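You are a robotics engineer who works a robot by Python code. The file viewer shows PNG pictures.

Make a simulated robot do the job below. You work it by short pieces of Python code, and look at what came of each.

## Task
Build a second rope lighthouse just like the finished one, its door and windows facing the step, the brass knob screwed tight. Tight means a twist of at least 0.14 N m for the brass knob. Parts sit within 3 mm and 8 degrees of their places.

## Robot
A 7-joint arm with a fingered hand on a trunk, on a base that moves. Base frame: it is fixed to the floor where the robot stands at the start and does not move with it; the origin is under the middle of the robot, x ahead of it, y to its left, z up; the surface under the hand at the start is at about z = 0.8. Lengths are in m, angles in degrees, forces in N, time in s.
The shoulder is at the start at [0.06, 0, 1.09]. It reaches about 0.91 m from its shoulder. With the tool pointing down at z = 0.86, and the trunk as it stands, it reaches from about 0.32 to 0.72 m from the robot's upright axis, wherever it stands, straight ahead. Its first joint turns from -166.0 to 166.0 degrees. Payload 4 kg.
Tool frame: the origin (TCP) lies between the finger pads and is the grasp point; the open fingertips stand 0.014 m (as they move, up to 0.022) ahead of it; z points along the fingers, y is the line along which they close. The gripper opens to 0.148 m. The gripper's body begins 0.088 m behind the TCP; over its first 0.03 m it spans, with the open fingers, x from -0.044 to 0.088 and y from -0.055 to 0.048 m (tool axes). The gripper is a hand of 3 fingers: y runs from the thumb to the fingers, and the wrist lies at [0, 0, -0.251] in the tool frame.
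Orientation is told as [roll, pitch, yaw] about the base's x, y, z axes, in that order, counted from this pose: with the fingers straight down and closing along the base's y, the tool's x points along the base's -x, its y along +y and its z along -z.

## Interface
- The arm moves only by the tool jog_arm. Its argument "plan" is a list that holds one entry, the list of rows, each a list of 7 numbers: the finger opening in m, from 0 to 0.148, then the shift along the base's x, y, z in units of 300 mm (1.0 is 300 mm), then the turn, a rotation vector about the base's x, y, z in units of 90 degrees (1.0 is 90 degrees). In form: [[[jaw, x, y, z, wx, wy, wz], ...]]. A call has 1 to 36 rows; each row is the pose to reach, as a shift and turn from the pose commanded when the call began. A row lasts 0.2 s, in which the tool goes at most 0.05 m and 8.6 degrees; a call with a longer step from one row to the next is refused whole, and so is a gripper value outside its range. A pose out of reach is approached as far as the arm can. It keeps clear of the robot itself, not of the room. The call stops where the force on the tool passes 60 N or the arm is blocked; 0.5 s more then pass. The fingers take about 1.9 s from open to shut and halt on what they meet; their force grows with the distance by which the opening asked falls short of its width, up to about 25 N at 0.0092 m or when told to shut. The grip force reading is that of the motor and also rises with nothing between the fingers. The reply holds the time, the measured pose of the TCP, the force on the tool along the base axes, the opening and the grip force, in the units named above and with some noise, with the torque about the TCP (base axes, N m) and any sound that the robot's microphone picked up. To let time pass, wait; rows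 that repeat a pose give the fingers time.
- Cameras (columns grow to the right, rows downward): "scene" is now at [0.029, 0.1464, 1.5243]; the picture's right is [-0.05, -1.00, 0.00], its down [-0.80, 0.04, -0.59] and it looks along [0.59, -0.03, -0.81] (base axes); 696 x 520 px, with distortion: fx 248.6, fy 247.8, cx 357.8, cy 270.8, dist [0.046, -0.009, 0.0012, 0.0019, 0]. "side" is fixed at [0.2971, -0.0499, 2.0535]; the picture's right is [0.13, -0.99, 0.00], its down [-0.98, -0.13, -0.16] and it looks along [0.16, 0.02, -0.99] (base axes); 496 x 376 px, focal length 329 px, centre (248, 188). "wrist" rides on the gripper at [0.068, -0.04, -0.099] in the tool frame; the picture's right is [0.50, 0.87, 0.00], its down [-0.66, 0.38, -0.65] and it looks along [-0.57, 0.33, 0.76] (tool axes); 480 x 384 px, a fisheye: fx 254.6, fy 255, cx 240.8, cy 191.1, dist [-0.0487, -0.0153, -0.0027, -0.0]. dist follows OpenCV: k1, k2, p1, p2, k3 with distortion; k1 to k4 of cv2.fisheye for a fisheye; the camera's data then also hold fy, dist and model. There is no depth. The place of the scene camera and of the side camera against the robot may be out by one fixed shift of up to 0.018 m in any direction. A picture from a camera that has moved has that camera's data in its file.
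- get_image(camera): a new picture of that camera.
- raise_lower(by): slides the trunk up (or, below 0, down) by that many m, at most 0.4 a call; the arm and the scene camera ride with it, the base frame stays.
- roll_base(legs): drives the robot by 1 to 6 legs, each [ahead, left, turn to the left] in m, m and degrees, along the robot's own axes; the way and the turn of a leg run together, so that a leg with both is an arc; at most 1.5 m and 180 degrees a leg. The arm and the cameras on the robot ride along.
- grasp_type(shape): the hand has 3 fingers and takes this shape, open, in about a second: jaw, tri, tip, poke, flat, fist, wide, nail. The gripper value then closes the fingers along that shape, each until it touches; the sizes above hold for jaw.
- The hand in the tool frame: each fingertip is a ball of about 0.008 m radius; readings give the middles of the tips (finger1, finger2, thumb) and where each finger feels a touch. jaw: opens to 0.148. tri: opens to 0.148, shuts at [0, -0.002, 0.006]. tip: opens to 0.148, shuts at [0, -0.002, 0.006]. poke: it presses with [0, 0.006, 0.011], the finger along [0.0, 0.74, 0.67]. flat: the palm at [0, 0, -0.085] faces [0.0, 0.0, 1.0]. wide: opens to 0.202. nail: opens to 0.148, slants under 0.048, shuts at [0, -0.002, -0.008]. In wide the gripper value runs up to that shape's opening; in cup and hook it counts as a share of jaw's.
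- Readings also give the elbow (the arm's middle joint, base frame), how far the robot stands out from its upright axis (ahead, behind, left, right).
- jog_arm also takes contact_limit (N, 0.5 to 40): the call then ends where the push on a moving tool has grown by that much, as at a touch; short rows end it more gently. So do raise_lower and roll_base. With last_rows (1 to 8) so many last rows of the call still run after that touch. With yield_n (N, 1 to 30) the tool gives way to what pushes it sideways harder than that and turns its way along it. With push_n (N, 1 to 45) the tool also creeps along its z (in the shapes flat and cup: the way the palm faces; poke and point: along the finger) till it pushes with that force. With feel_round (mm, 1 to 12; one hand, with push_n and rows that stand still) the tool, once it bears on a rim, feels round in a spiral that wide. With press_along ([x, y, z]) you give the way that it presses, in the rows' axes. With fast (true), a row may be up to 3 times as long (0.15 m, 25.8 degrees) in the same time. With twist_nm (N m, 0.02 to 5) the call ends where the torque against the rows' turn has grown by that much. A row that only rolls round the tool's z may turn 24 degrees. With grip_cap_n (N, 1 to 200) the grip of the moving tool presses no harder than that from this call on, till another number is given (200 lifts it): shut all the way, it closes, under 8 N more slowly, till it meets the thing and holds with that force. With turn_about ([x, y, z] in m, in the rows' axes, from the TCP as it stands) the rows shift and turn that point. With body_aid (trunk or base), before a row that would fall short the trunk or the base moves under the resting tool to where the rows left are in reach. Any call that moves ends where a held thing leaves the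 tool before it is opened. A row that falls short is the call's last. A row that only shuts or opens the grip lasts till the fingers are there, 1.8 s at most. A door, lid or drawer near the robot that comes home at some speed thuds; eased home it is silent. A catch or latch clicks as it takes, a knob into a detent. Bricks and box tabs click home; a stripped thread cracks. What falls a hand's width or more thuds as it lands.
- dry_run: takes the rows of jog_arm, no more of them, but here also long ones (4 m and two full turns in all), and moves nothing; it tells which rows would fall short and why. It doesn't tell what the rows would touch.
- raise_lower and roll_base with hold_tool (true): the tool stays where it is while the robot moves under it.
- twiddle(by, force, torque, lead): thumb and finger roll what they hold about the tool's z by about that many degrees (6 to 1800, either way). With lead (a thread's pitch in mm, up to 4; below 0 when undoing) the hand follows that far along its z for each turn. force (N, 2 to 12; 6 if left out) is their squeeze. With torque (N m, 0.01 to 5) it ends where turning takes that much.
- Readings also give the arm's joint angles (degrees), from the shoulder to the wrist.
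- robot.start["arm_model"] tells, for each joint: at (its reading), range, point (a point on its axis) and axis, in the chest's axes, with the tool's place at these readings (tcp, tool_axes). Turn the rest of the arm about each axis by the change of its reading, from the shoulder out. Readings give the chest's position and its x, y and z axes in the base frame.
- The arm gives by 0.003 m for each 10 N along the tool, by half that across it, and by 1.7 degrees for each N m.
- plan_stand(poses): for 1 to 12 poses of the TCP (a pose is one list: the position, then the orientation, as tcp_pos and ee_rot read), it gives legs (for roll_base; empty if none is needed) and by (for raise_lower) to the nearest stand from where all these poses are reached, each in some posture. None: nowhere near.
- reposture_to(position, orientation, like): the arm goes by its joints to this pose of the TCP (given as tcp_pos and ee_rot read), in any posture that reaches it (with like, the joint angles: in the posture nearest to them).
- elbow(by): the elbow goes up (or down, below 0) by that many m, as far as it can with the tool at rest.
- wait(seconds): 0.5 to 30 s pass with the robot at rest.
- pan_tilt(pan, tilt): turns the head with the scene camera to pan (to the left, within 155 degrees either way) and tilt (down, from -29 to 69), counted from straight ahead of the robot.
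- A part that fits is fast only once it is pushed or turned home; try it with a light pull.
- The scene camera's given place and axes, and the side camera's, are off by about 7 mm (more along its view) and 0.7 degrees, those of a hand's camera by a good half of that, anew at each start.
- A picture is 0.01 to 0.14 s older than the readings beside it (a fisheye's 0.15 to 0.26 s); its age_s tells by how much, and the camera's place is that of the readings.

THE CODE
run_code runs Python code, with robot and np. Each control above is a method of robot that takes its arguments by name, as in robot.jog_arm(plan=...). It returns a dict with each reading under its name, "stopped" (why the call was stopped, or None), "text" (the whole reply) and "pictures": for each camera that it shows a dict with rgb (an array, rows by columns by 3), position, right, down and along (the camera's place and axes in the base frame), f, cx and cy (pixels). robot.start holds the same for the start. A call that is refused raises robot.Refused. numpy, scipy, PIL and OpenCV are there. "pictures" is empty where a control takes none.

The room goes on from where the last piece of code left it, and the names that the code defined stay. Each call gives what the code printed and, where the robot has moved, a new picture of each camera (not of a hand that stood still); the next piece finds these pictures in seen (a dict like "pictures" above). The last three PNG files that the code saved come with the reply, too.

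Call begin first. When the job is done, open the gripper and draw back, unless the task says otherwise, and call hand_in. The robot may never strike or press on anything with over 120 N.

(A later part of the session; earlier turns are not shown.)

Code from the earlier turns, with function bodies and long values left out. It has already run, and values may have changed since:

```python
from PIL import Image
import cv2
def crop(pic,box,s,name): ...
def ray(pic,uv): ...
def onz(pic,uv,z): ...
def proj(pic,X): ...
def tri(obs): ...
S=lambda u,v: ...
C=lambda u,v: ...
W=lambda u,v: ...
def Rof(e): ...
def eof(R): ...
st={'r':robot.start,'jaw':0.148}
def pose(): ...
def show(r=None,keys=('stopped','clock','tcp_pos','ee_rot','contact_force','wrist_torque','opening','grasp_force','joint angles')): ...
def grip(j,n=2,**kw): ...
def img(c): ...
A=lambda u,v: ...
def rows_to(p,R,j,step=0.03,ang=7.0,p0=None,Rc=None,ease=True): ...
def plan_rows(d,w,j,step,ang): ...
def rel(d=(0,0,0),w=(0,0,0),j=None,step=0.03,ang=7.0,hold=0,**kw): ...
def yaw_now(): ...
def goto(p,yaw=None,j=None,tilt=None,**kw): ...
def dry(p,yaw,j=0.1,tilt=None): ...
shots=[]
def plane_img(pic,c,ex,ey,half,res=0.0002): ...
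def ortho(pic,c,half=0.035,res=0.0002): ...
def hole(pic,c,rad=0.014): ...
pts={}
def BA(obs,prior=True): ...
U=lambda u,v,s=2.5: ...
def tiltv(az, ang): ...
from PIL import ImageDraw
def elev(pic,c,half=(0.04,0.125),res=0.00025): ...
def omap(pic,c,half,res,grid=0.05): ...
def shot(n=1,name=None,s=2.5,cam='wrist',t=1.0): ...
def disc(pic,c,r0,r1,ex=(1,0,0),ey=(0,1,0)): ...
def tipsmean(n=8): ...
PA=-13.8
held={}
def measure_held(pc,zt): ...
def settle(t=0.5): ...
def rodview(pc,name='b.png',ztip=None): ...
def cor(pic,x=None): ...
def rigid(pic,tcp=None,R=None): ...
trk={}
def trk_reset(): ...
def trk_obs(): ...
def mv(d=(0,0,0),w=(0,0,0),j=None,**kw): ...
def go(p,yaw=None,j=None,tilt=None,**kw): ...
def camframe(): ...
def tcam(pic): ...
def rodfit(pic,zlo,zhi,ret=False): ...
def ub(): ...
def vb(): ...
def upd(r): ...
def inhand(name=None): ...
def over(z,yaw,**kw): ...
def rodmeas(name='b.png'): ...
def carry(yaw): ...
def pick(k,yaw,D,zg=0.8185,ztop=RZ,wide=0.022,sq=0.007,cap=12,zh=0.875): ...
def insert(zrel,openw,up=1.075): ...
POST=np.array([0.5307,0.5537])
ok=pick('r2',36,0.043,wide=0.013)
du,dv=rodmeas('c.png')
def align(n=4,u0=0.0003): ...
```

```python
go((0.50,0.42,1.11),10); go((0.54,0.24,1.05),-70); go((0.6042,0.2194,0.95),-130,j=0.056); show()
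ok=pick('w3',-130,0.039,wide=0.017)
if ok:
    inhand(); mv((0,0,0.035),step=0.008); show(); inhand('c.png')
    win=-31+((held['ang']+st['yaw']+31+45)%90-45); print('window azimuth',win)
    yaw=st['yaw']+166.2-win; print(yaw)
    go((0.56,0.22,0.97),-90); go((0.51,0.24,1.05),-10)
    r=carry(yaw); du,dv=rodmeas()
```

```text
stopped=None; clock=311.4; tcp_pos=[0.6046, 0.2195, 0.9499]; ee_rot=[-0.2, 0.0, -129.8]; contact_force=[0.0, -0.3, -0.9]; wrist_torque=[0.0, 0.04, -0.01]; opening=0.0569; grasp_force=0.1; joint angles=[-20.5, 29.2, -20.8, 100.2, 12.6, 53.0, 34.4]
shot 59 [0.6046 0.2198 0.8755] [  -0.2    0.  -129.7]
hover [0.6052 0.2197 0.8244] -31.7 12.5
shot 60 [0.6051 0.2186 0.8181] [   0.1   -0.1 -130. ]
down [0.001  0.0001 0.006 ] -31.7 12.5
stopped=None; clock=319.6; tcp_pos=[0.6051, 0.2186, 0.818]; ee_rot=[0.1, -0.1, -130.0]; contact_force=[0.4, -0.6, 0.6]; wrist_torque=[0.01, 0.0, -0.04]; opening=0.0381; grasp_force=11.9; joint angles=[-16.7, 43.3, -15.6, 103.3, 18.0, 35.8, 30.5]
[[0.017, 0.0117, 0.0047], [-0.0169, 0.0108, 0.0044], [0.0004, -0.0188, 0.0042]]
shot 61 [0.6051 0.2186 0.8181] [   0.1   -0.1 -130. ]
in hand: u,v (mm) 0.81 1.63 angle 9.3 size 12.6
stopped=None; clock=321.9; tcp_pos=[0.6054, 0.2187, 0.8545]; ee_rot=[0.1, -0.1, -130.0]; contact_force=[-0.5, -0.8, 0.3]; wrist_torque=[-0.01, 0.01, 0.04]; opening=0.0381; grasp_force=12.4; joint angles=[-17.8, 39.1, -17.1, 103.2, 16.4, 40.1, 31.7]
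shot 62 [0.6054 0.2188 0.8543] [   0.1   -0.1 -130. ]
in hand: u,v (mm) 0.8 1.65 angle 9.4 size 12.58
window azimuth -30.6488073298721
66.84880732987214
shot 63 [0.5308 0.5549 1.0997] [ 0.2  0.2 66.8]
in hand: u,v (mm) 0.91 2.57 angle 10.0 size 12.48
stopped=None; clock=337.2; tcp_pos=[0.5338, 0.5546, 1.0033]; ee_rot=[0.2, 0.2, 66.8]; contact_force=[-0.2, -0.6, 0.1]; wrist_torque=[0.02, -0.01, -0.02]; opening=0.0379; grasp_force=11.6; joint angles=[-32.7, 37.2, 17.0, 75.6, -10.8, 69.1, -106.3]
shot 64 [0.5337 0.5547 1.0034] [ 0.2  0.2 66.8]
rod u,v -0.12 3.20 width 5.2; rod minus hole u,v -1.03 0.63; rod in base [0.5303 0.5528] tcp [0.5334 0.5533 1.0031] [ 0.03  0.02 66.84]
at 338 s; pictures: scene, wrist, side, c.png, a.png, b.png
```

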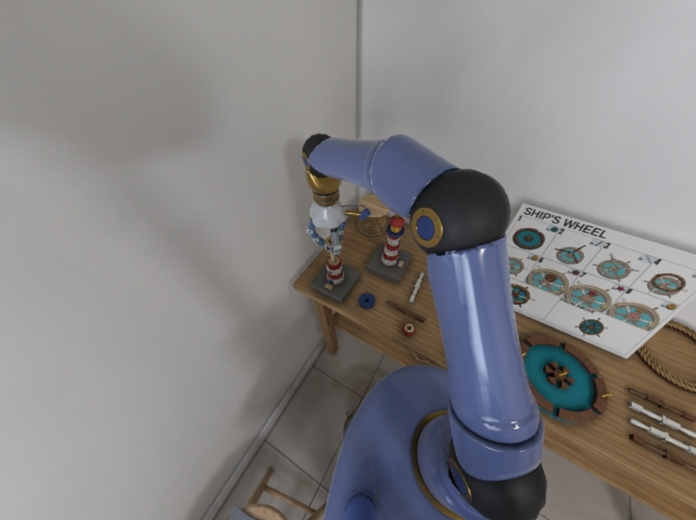

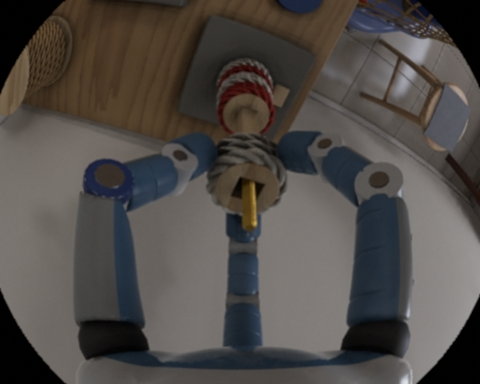

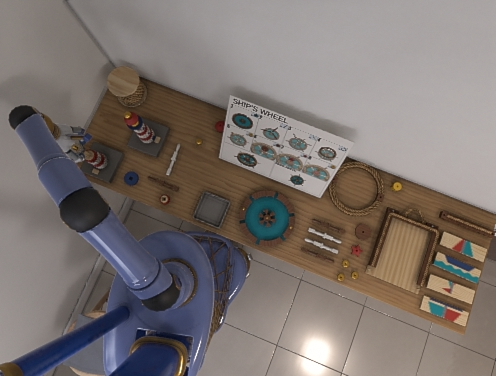

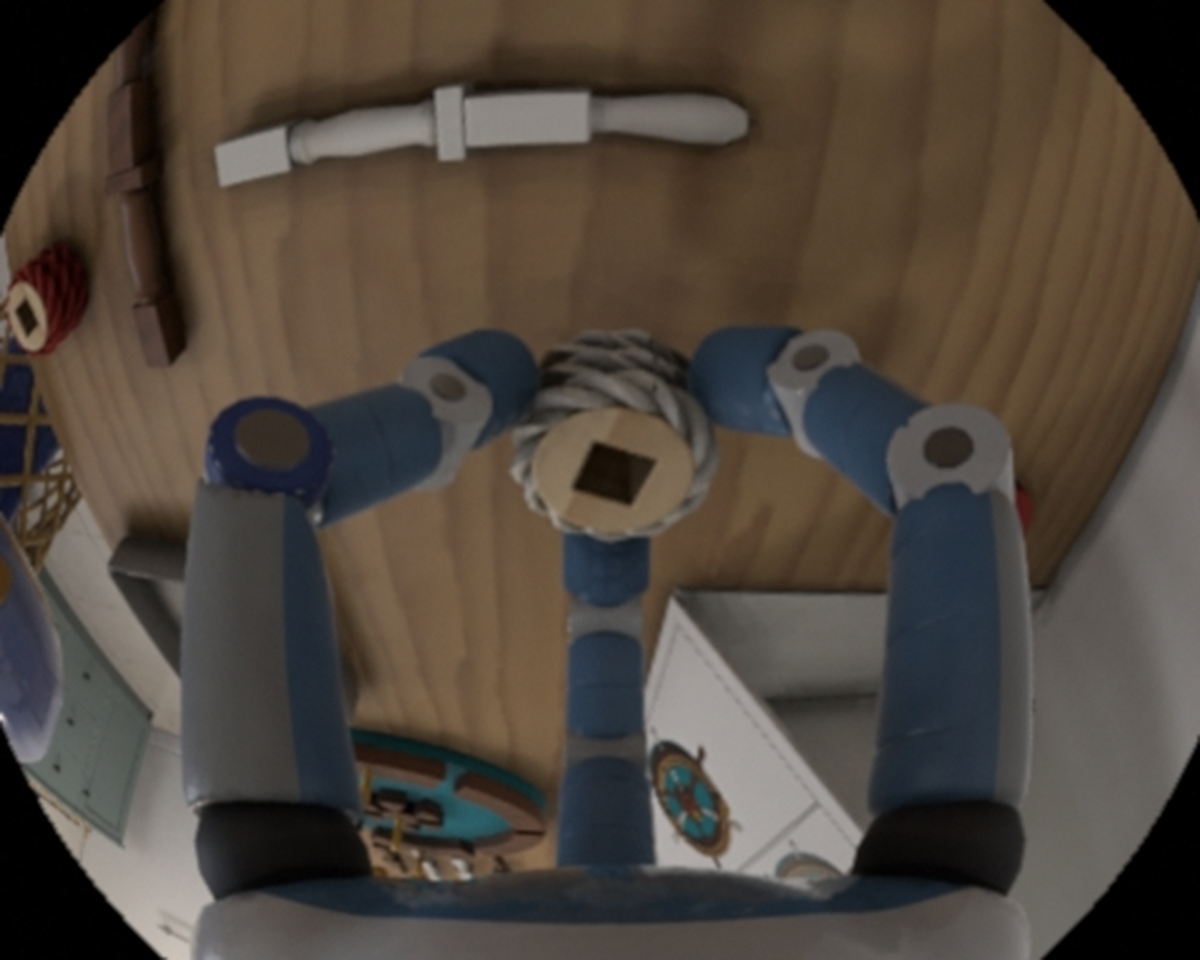

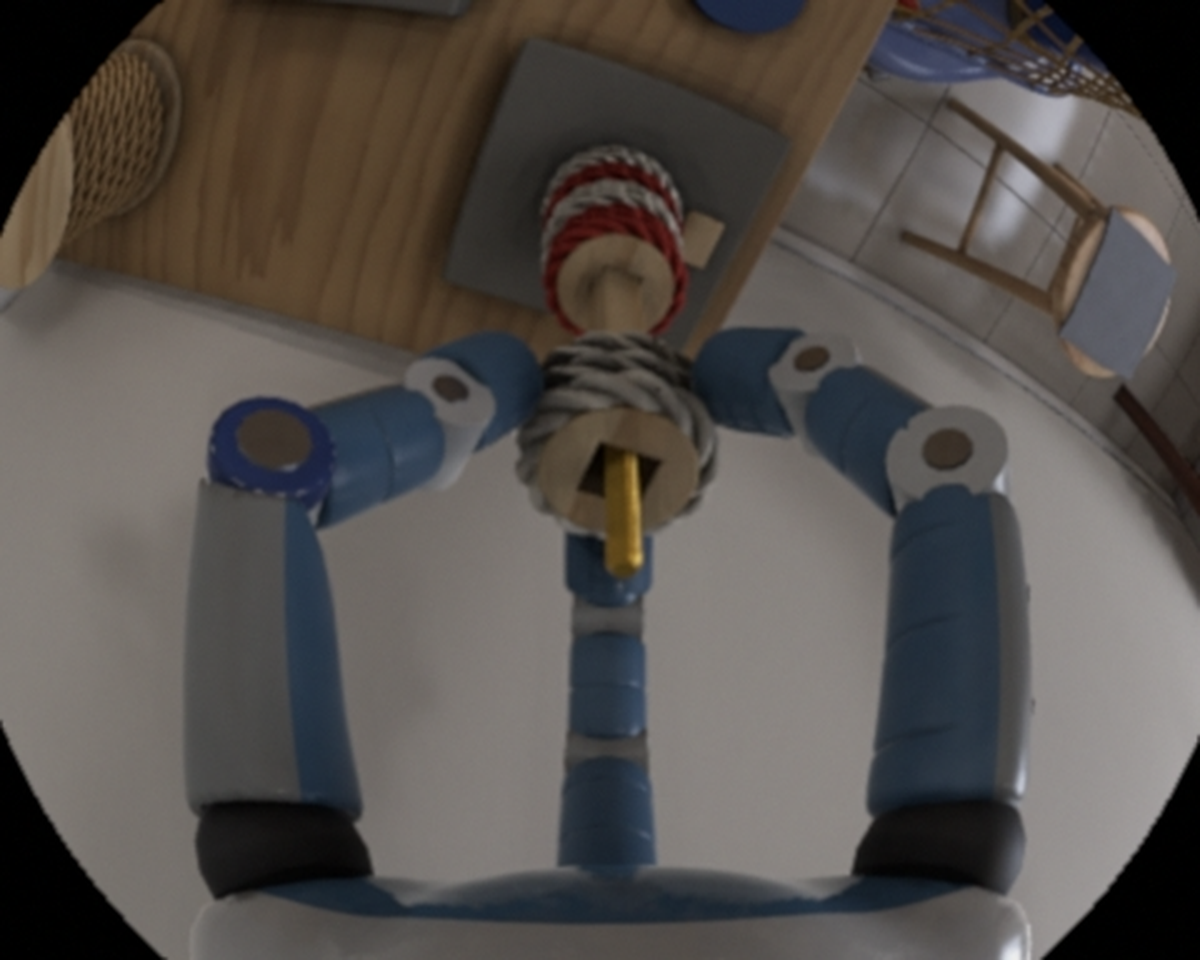

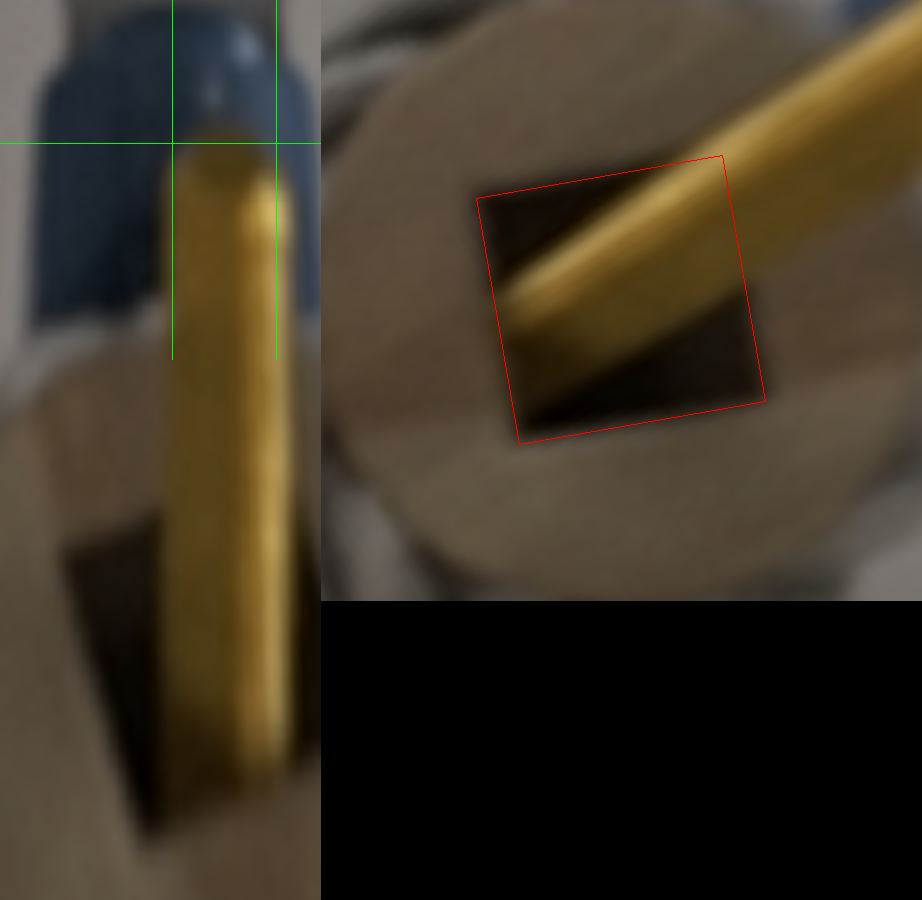

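```python
def unroll(pic,c,rad,z0,z1,a0,a1,res=0.0002):
    an=np.radians(np.arange(a0,a1,0.4)); zs=np.arange(z1,z0,-res)
    X=np.stack([np.broadcast_to(c[0]+rad*np.cos(an),(len(zs),len(an))),np.broadcast_to(c[1]+rad*np.sin(an),(len(zs),len(an))),np.broadcast_to(zs[:,None],(len(zs),len(an)))],-1)
    uv=proj(pic,X.reshape(-1,3)).reshape(len(zs),len(an),2).astype(np.float32)
    im=Image.fromarray(cv2.remap(pic['rgb'],uv[...,0],uv[...,1],cv2.INTER_CUBIC)); d=ImageDraw.Draw(im)
    for a in range(int(np.ceil(a0/15)*15),int(a1),15): u=(a-a0)/0.4; d.line([(u,0),(u,8)],fill=(255,255,0)); d.text((u+2,8),str(a),fill=(255,255,0))
    return np.array(im)
Image.fromarray(np.vstack([unroll(cor(shots[i]),pts['w3'],0.0205,0.795,0.832,-120,90) for i in (14,16,41)])).resize((1050,1110)).save('a.png')
sc=img('scene'); u,v=proj(sc,[*POST,1.0])[0]; crop(sc,(int(u-35),int(v-35),int(u+35),int(v+70)),9,'b.png')
```

```text
at 338 s; pictures: a.png, b.png
```

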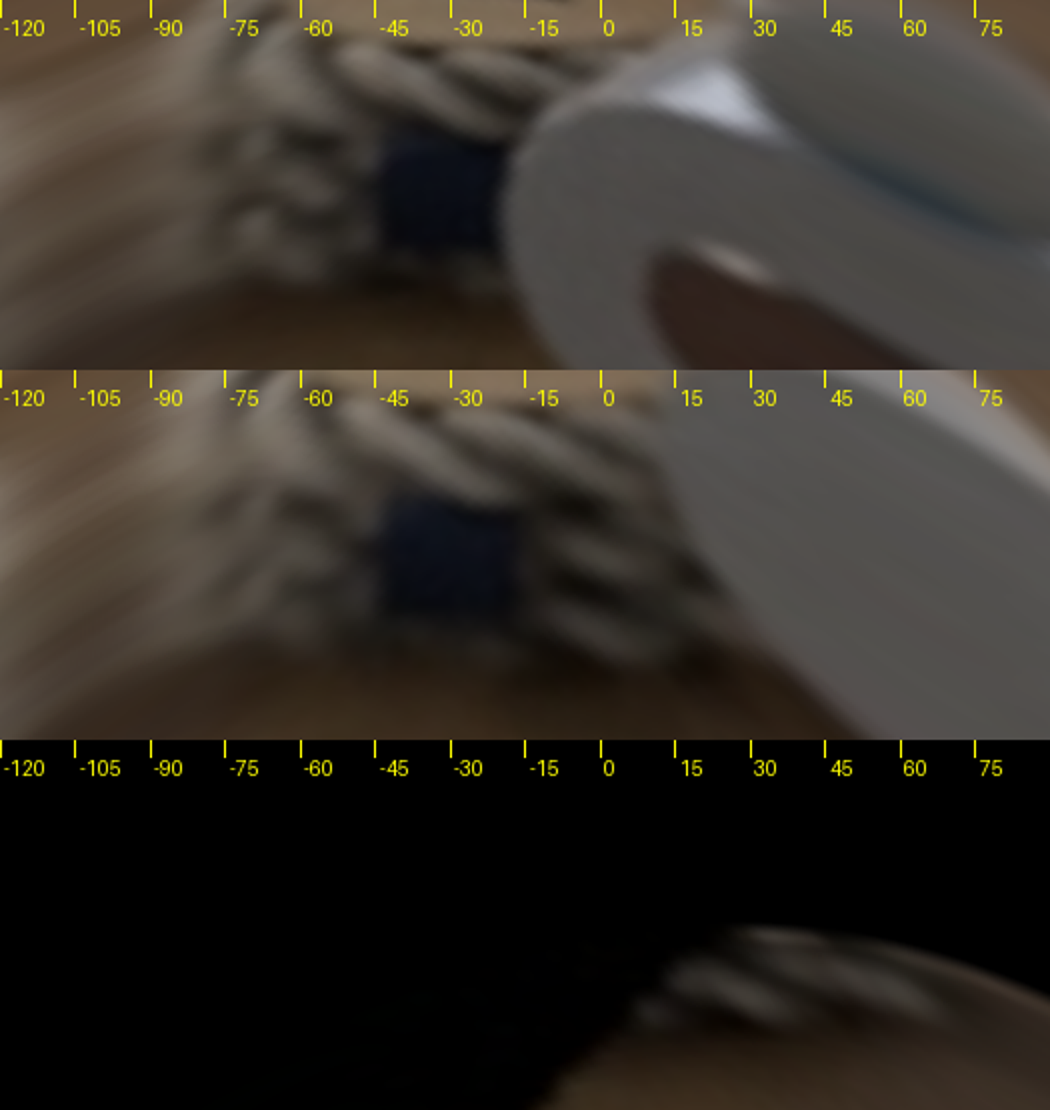

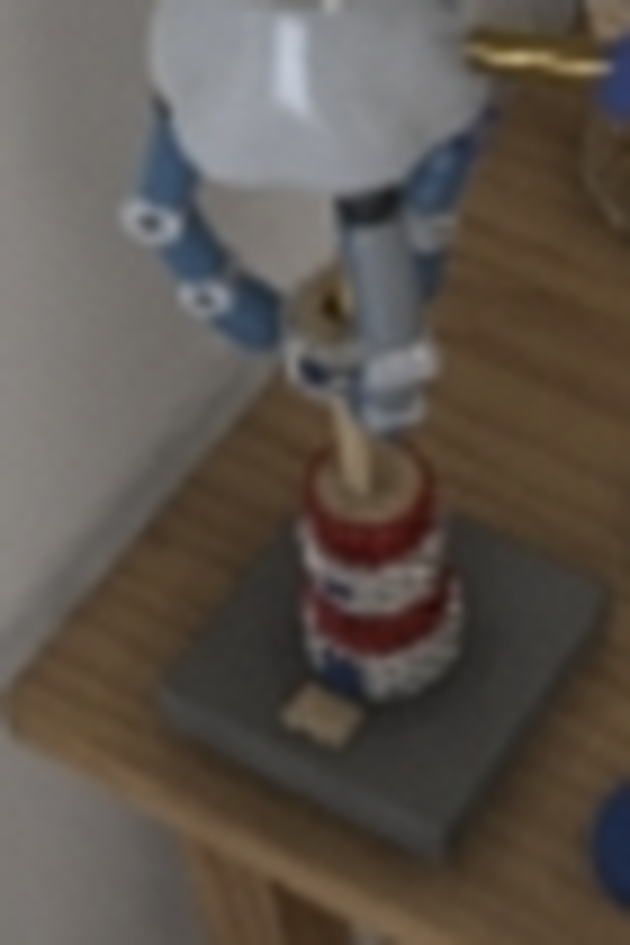

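```python
mv(-0.0007*ub()+0.0005*vb(),(0,0,-0.6),hold=1); st['yaw']-=0.6
if align(): insert(0.954,0.056)
```

```text
shot 65 [0.5332 0.5526 1.0032] [ 0.3  0.2 66.2]
rod u,v 0.36 2.50 width 5.4; rod minus hole u,v -0.55 -0.07; rod in base [0.5305 0.5526] tcp [0.533  0.5525 1.0031] [ 0.06  0.05 66.24]
shot 66 [0.5322 0.5519 1.0028] [ 0.3  0.2 66.2]
rod u,v 1.46 2.65 width 5.0; rod minus hole u,v 0.55 0.08; rod in base [0.5302 0.5532] tcp [0.533  0.552  1.0031] [ 0.09  0.07 66.23]
stopped=None; clock=345.3; tcp_pos=[0.5329, 0.5524, 0.9871]; ee_rot=[0.3, 0.2, 66.2]; contact_force=[0.4, -0.4, -0.4]; wrist_torque=[0.01, -0.02, 0.0]; opening=0.0379; grasp_force=12.2; joint angles=[-32.6, 37.7, 16.9, 77.2, -11.0, 66.9, -105.7]
stopped=None; clock=349.4; tcp_pos=[0.5322, 0.5537, 0.9541]; ee_rot=[0.3, 0.2, 66.2]; contact_force=[-1.3, 0.9, 0.4]; wrist_torque=[0.0, 0.03, -0.02]; opening=0.0385; grasp_force=12.2; joint angles=[-32.6, 40.0, 16.6, 79.9, -11.8, 62.2, -105.1]
shot 67 [0.5321 0.5537 0.9541] [ 0.3  0.2 66.2]
stopped=None; clock=351.5; tcp_pos=[0.5322, 0.5537, 0.9541]; ee_rot=[0.3, 0.2, 66.2]; contact_force=[0.5, -0.3, 0.6]; wrist_torque=[0.03, 0.04, -0.03]; opening=0.0574; grasp_force=0.0; joint angles=[-32.6, 40.0, 16.6, 79.9, -11.9, 62.1, -105.1]
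shot 68 [0.5319 0.5523 1.0749] [ 0.3  0.2 66.2]
stopped=None; clock=355.0; tcp_pos=[0.5319, 0.5523, 1.0749]; ee_rot=[0.3, 0.2, 66.2]; contact_force=[-0.2, -0.3, 0.3]; wrist_torque=[-0.01, -0.01, 0.02]; opening=0.0574; grasp_force=0.0; joint angles=[-32.3, 34.5, 18.5, 67.4, -10.4, 79.9, -106.5]
at 355 s; pictures: scene, wrist, side, c.png, a.png, b.png
```

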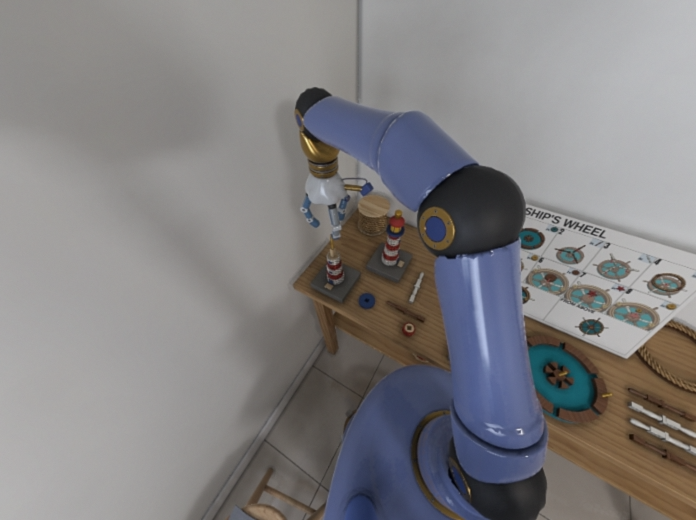

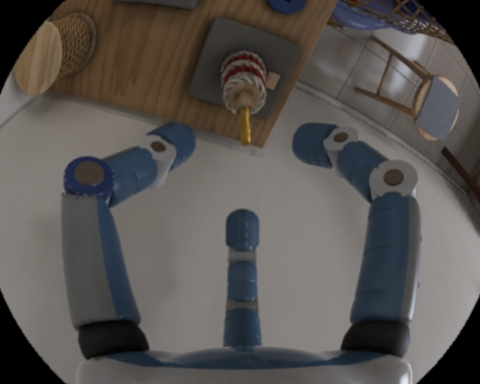

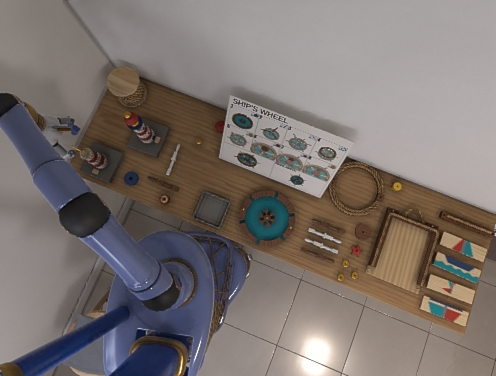

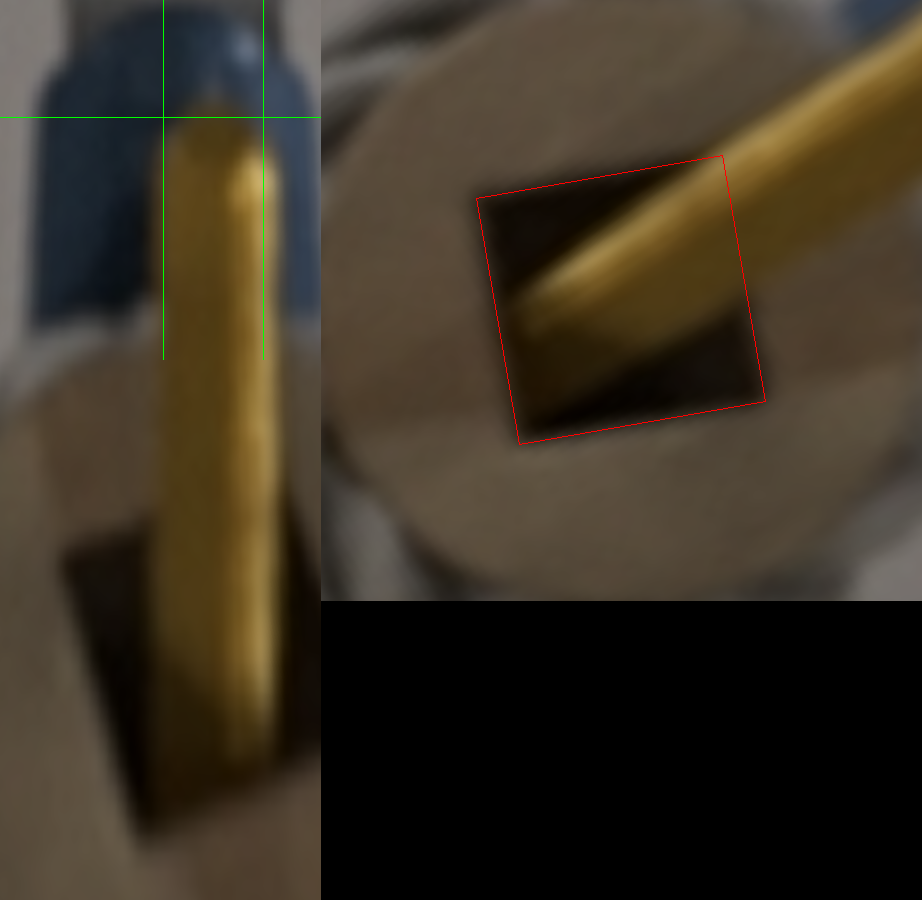

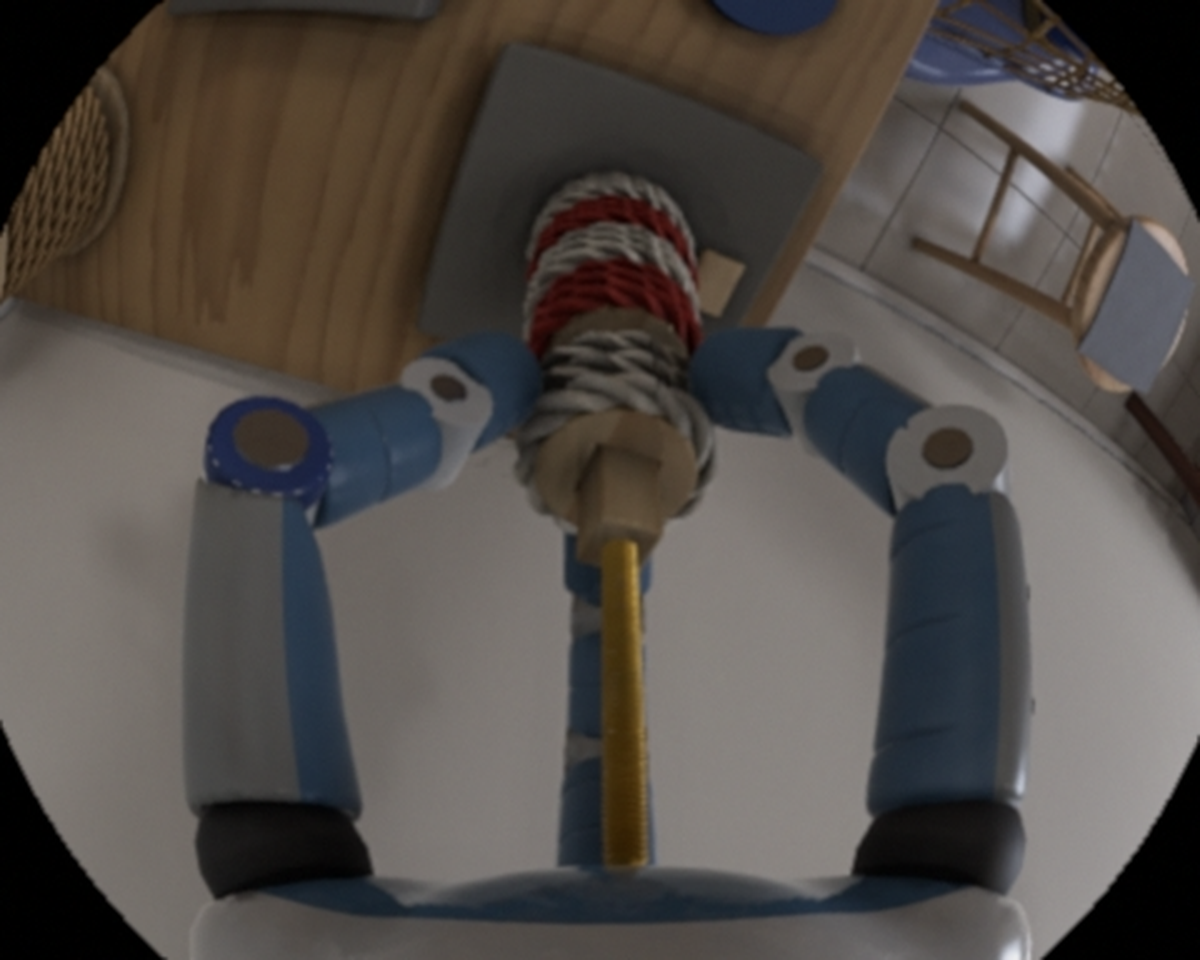

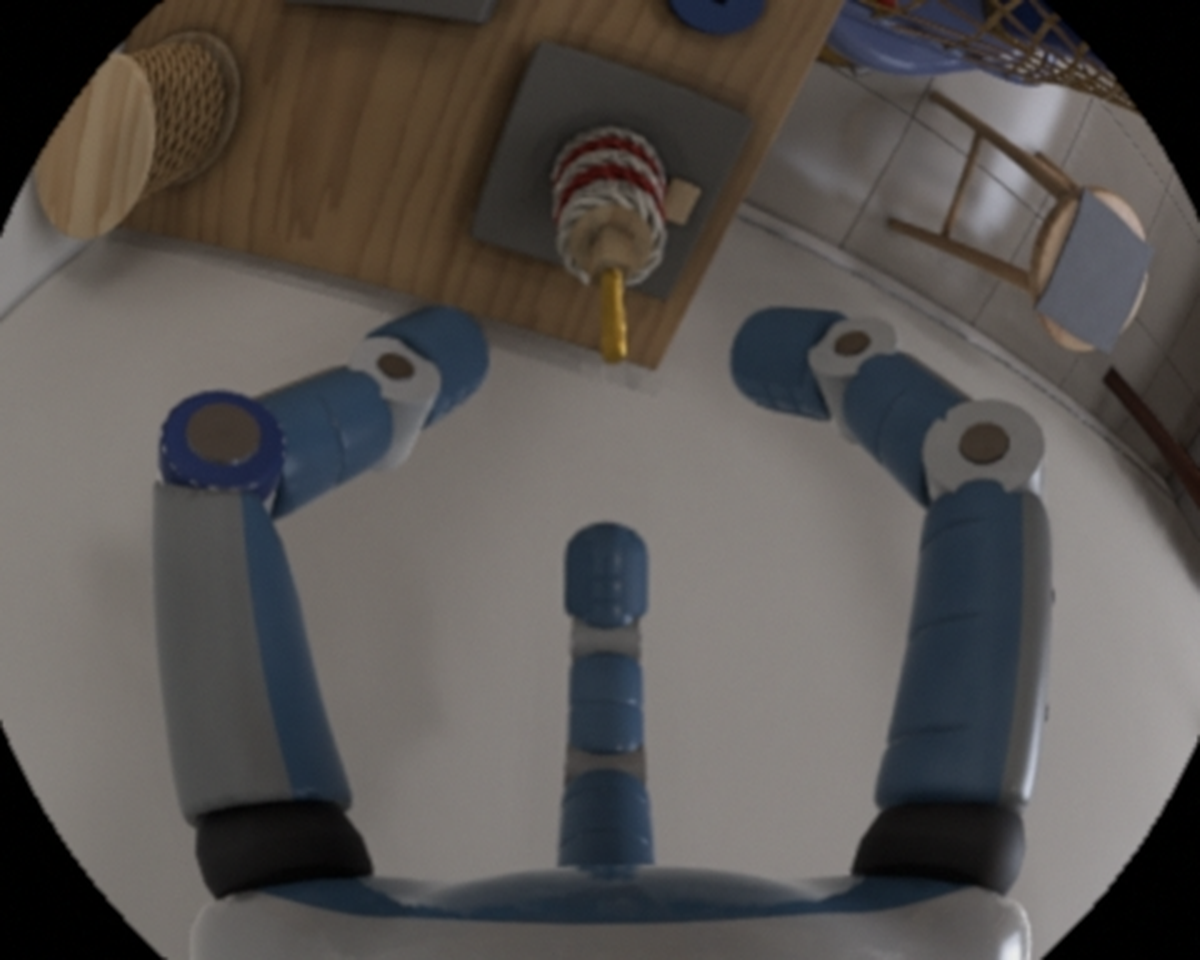

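```python
POST=np.array([0.5304,0.5534])
go((0.49,0.44,1.10),50); go((0.43,0.295,0.98),40,j=0.05); show()
ok=pick('r3',40,0.034,wide=0.016)
if ok:
    inhand(); mv((0,0,0.035),step=0.008); show(); inhand('c.png')
    go((0.45,0.29,0.95),40)
    yaw=40+((PA-held['ang']-40+45)%90-45); print(yaw)
    r=carry(yaw); du,dv=rodmeas()
```

```text
stopped=None; clock=359.2; tcp_pos=[0.4315, 0.2947, 0.9797]; ee_rot=[-0.1, -0.4, 40.1]; contact_force=[0.1, -0.3, 0.2]; wrist_torque=[0.02, 0.02, -0.01]; opening=0.0496; grasp_force=0.1; joint angles=[-12.3, 2.1, 9.1, 130.9, -0.4, 46.7, -108.5]
shot 69 [0.421  0.2897 0.874 ] [-0.1 -0.4 40.1]
hover [0.4214 0.2892 0.8244] 7.5 12.4
shot 70 [0.4217 0.2898 0.8178] [ 0.   0.  39.9]
down [-0.0004  0.0007  0.0059] 8.2 12.4
stopped=None; clock=367.5; tcp_pos=[0.4217, 0.2898, 0.8178]; ee_rot=[0.0, 0.0, 39.9]; contact_force=[1.1, 1.0, 0.2]; wrist_torque=[0.01, -0.03, 0.03]; opening=0.035; grasp_force=11.5; joint angles=[-17.7, 27.3, 3.3, 138.6, -6.1, 14.3, -103.4]
[[0.0155, 0.0101, 0.0047], [-0.0155, 0.0108, 0.0047], [0.0, -0.017, 0.0053]]
shot 71 [0.4217 0.2898 0.8178] [ 0.   0.  39.9]
in hand: u,v (mm) 2.31 2.27 angle -32.3 size 12.49
stopped=None; clock=369.8; tcp_pos=[0.4214, 0.2893, 0.8536]; ee_rot=[0.0, -0.1, 39.9]; contact_force=[0.4, -0.3, 0.0]; wrist_torque=[-0.03, 0.01, -0.01]; opening=0.035; grasp_force=12.2; joint angles=[-15.9, 20.4, 5.3, 138.7, -5.2, 21.0, -104.2]
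shot 72 [0.4214 0.2893 0.8534] [ 0.   0.  39.9]
in hand: u,v (mm) 2.34 2.33 angle -32.2 size 12.45
18.439758700578228
shot 73 [0.5307 0.5496 1.1001] [-0.1  0.  18.5]
in hand: u,v (mm) 1.89 1.79 angle -32.7 size 12.62
stopped=None; clock=381.7; tcp_pos=[0.5304, 0.5503, 1.0029]; ee_rot=[-0.1, 0.0, 18.5]; contact_force=[-0.1, -0.2, 0.0]; wrist_torque=[0.0, 0.01, -0.03]; opening=0.0336; grasp_force=11.5; joint angles=[-35.8, 35.8, 11.8, 77.3, -7.5, 67.7, -60.2]
shot 74 [0.5304 0.5503 1.0031] [-0.1  0.  18.5]
rod u,v 2.65 2.15 width 6.4; rod minus hole u,v 0.76 0.36; rod in base [0.5306 0.5541] tcp [0.5305 0.5507 1.003 ] [-0.01 -0.   18.45]
at 382 s; pictures: scene, wrist, side, c.png, a.png, b.png
```

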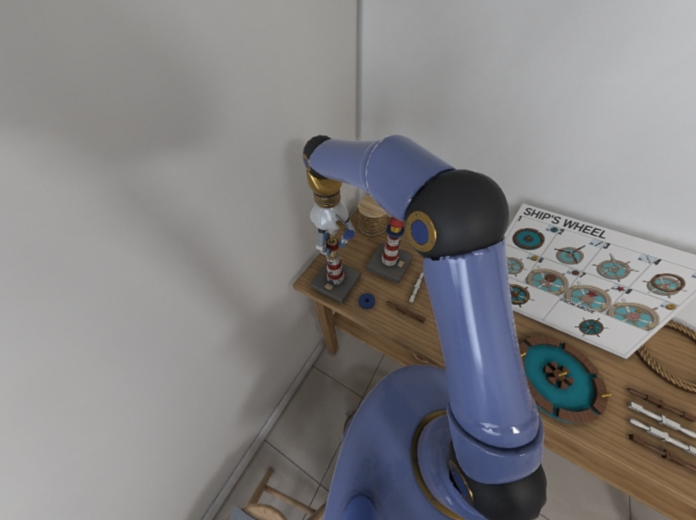

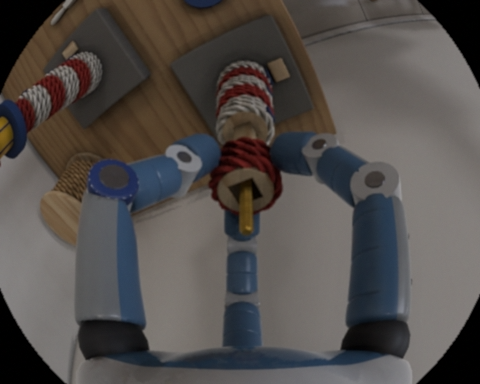

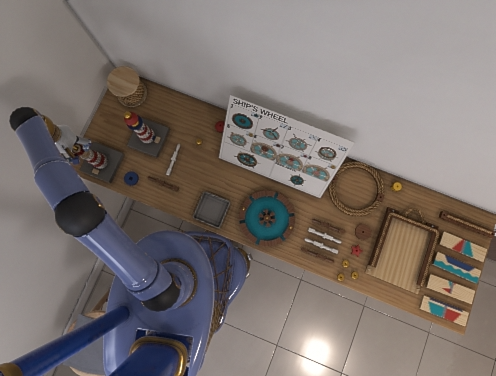

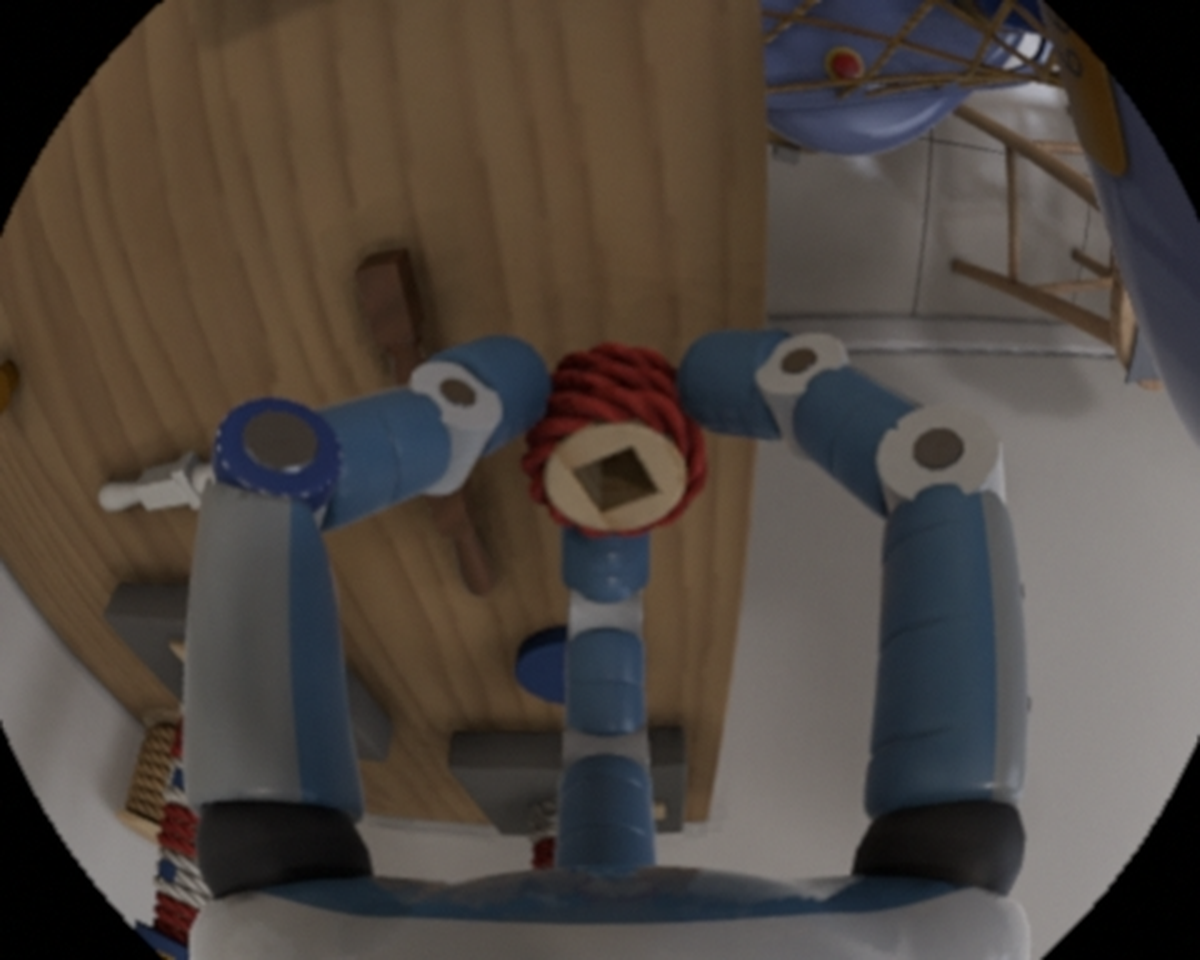

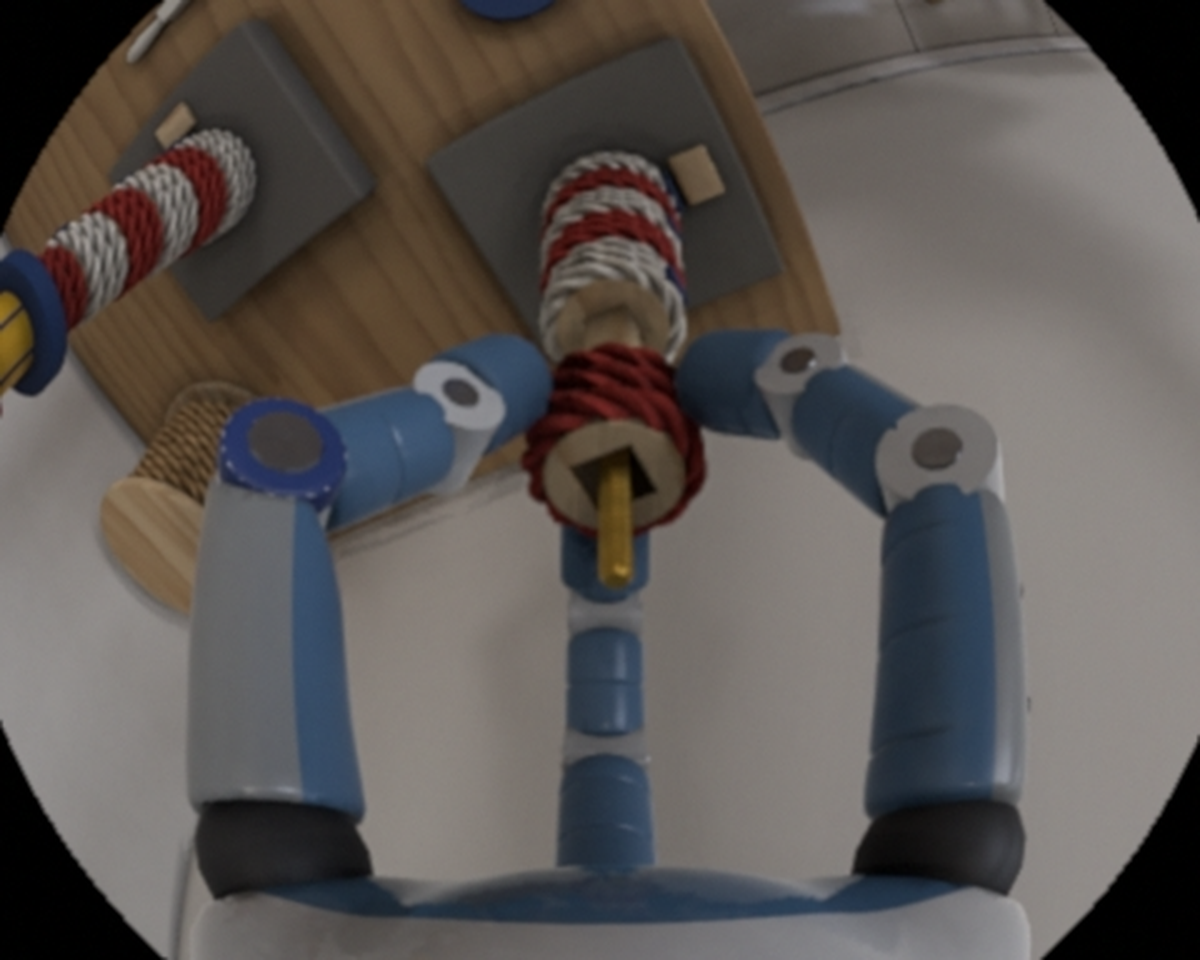

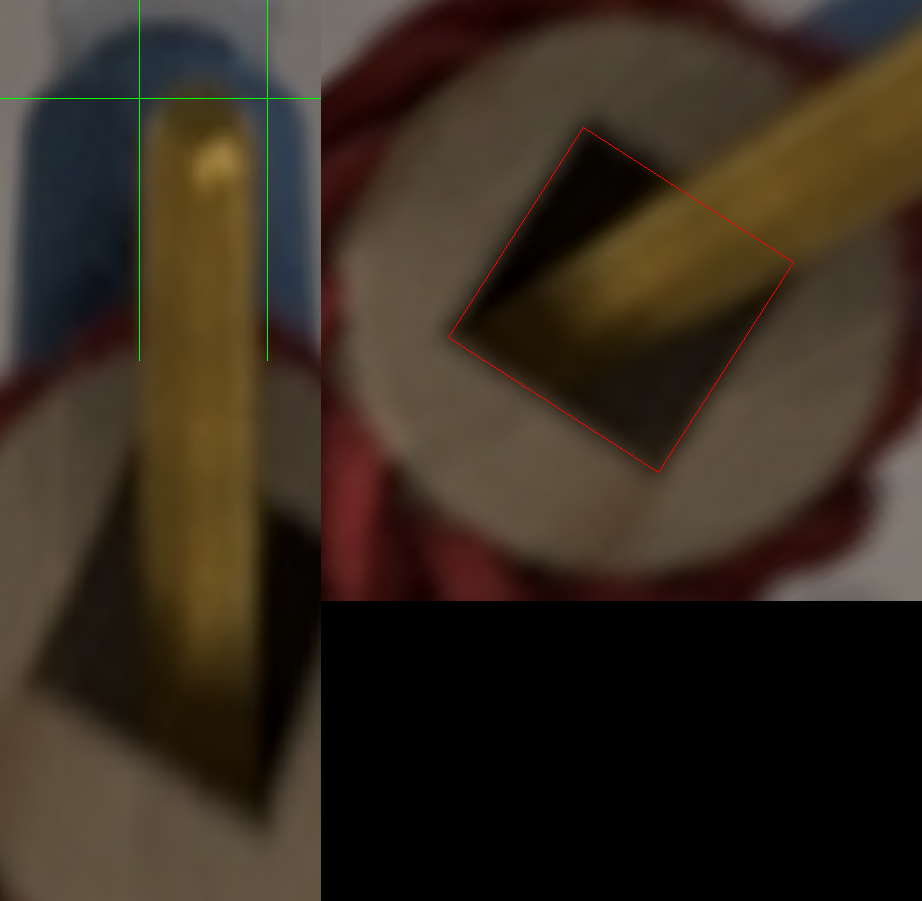

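```python
r=mv((0,0,-0.015),step=0.0007,contact_limit=2.0); show(r)
if not r['stopped']:
    r=mv((0,0,0.968-trk['p'][2]),step=0.002,contact_limit=2.5); show(r)
if not r['stopped']:
    r=mv((0,0,-0.009),step=0.0006,contact_limit=2.0); show(r)
pc=shot(name='a.png'); print(st['r']['text'])
```

```text
STOPPED: stopped in row 18: the force on the tool changed by as much as was asked; the commanded pose now lies on the row's line, as far along as the tool got
stopped=stopped in row 18: the force on the tool changed by as much as was asked; the commanded pose now lies on the row's line, as far along as the tool got; clock=386.5; tcp_pos=[0.5305, 0.5518, 0.9932]; ee_rot=[-0.1, 0.0, 18.5]; contact_force=[1.1, 0.2, 0.9]; wrist_torque=[-0.02, 0.0, -0.03]; opening=0.0337; grasp_force=12.1; joint angles=[-35.9, 36.4, 11.7, 78.1, -7.7, 66.3, -60.0]
shot 75 [0.5305 0.5518 0.9932] [-0.1  0.  18.5]
clock: 388.0
tcp_pos: [0.5305, 0.5518, 0.9932]
ee_rot: [-0.1, 0.0, 18.5]
contact_force: [0.9, -0.9, 0.0]
mean force: [0.96, -0.14, 1.08]
wrist_torque: [-0.03, 0.0, -0.01]
opening: 0.0335
grasp_force: 12.3
shape: jaw
fingertips: [[0.0211, 0.0124, 0.0049], [-0.0216, 0.0116, 0.0048], [-0.0003, -0.0215, 0.0057]]
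touch: [[0.0162, 0.0096, 0.0045], [-0.0152, 0.0093, 0.005], [0.0, -0.017, 0.0047]]
joint angles: [-35.9, 36.4, 11.7, 78.1, -7.7, 66.3, -60.0]
elbow: [0.3198, 0.3224, 1.3391]
trunk travel left (down, up): [-0.526, 0.064]
robot x, y, heading: [0.0808, 0.1822, 0.2]
stands out: [0.503, 0.332, 0.424, 0.31]
chest position: [0.079, 0.1827, 1.0906]
chest axes: [[1.0, -0.0001, -0.0001], [0.0001, 1.0, -0.0001], [0.0001, 0.0001, 1.0]]
head pan, tilt: [15.0, 55.0]
at 388 s; pictures: scene, wrist, side, a.png
```

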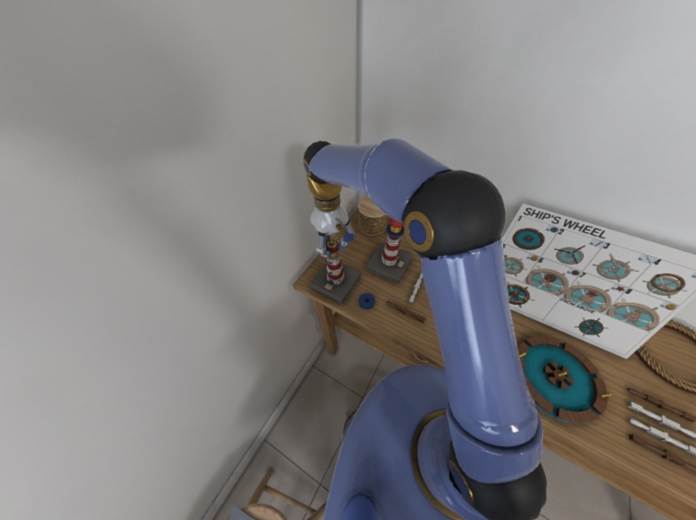

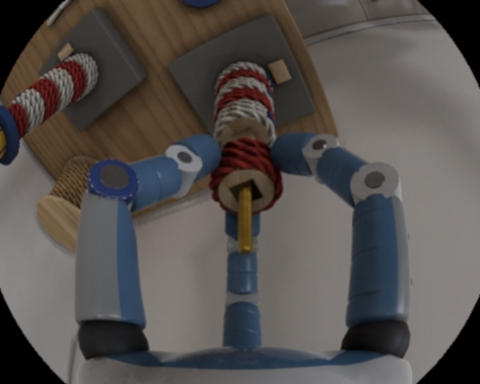

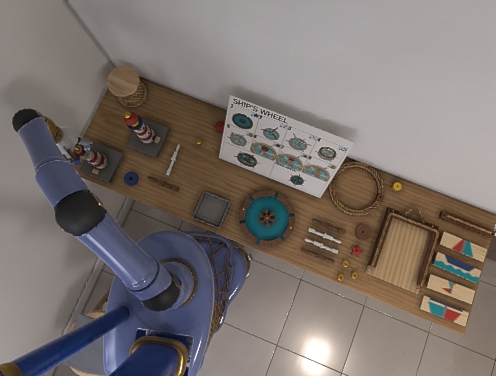

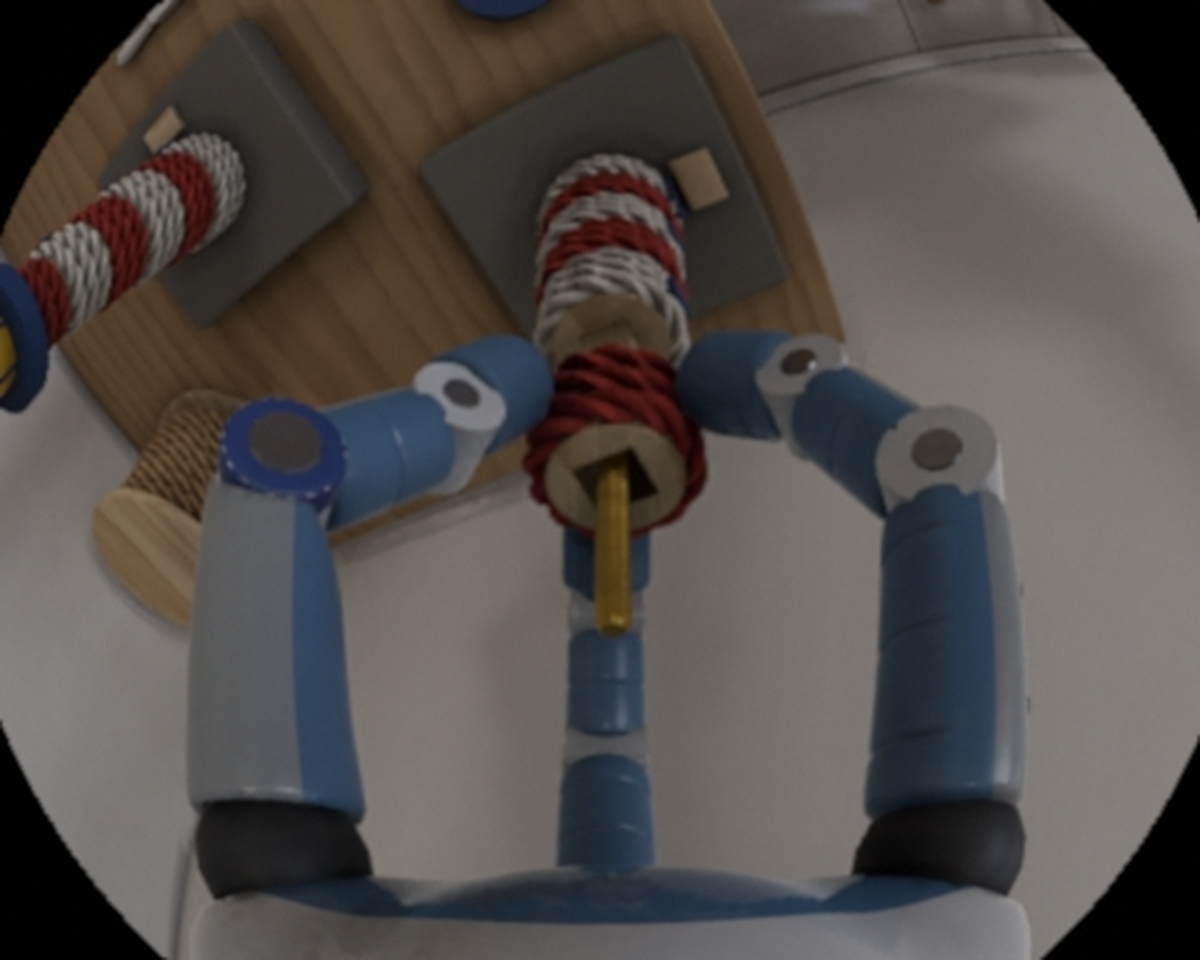

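```python
mv((0.0007,-0.0001,0),hold=2); r=settle(1.0); print(r['mean force'])
r=mv((0,0,-0.008),step=0.0007,contact_limit=2.5); show(r)
if not r['stopped']:
    r=mv((0,0,0.968-trk['p'][2]),step=0.002,contact_limit=2.5); show(r)
if not r['stopped']:
    r=mv((0,0,-0.009),step=0.0006,contact_limit=2.0); show(r)
pc=shot(name='a.png'); print(st['r']['mean force'])
```

```text
[1.07, 0.09, 1.1]
STOPPED: stopped in row 5: the force on the tool changed by as much as was asked; the commanded pose now lies on the row's line, as far along as the tool got
stopped=stopped in row 5: the force on the tool changed by as much as was asked; the commanded pose now lies on the row's line, as far along as the tool got; clock=391.1; tcp_pos=[0.531, 0.5519, 0.9927]; ee_rot=[-0.1, 0.0, 18.5]; contact_force=[0.2, 0.5, 0.8]; wrist_torque=[-0.02, 0.02, 0.01]; opening=0.0335; grasp_force=11.7; joint angles=[-35.9, 36.5, 11.7, 78.1, -7.7, 66.2, -60.1]
shot 76 [0.531  0.5511 0.9919] [-0.1  0.  18.5]
[0.43, 0.55, 0.68]
at 393 s; pictures: scene, wrist, side, a.png
```

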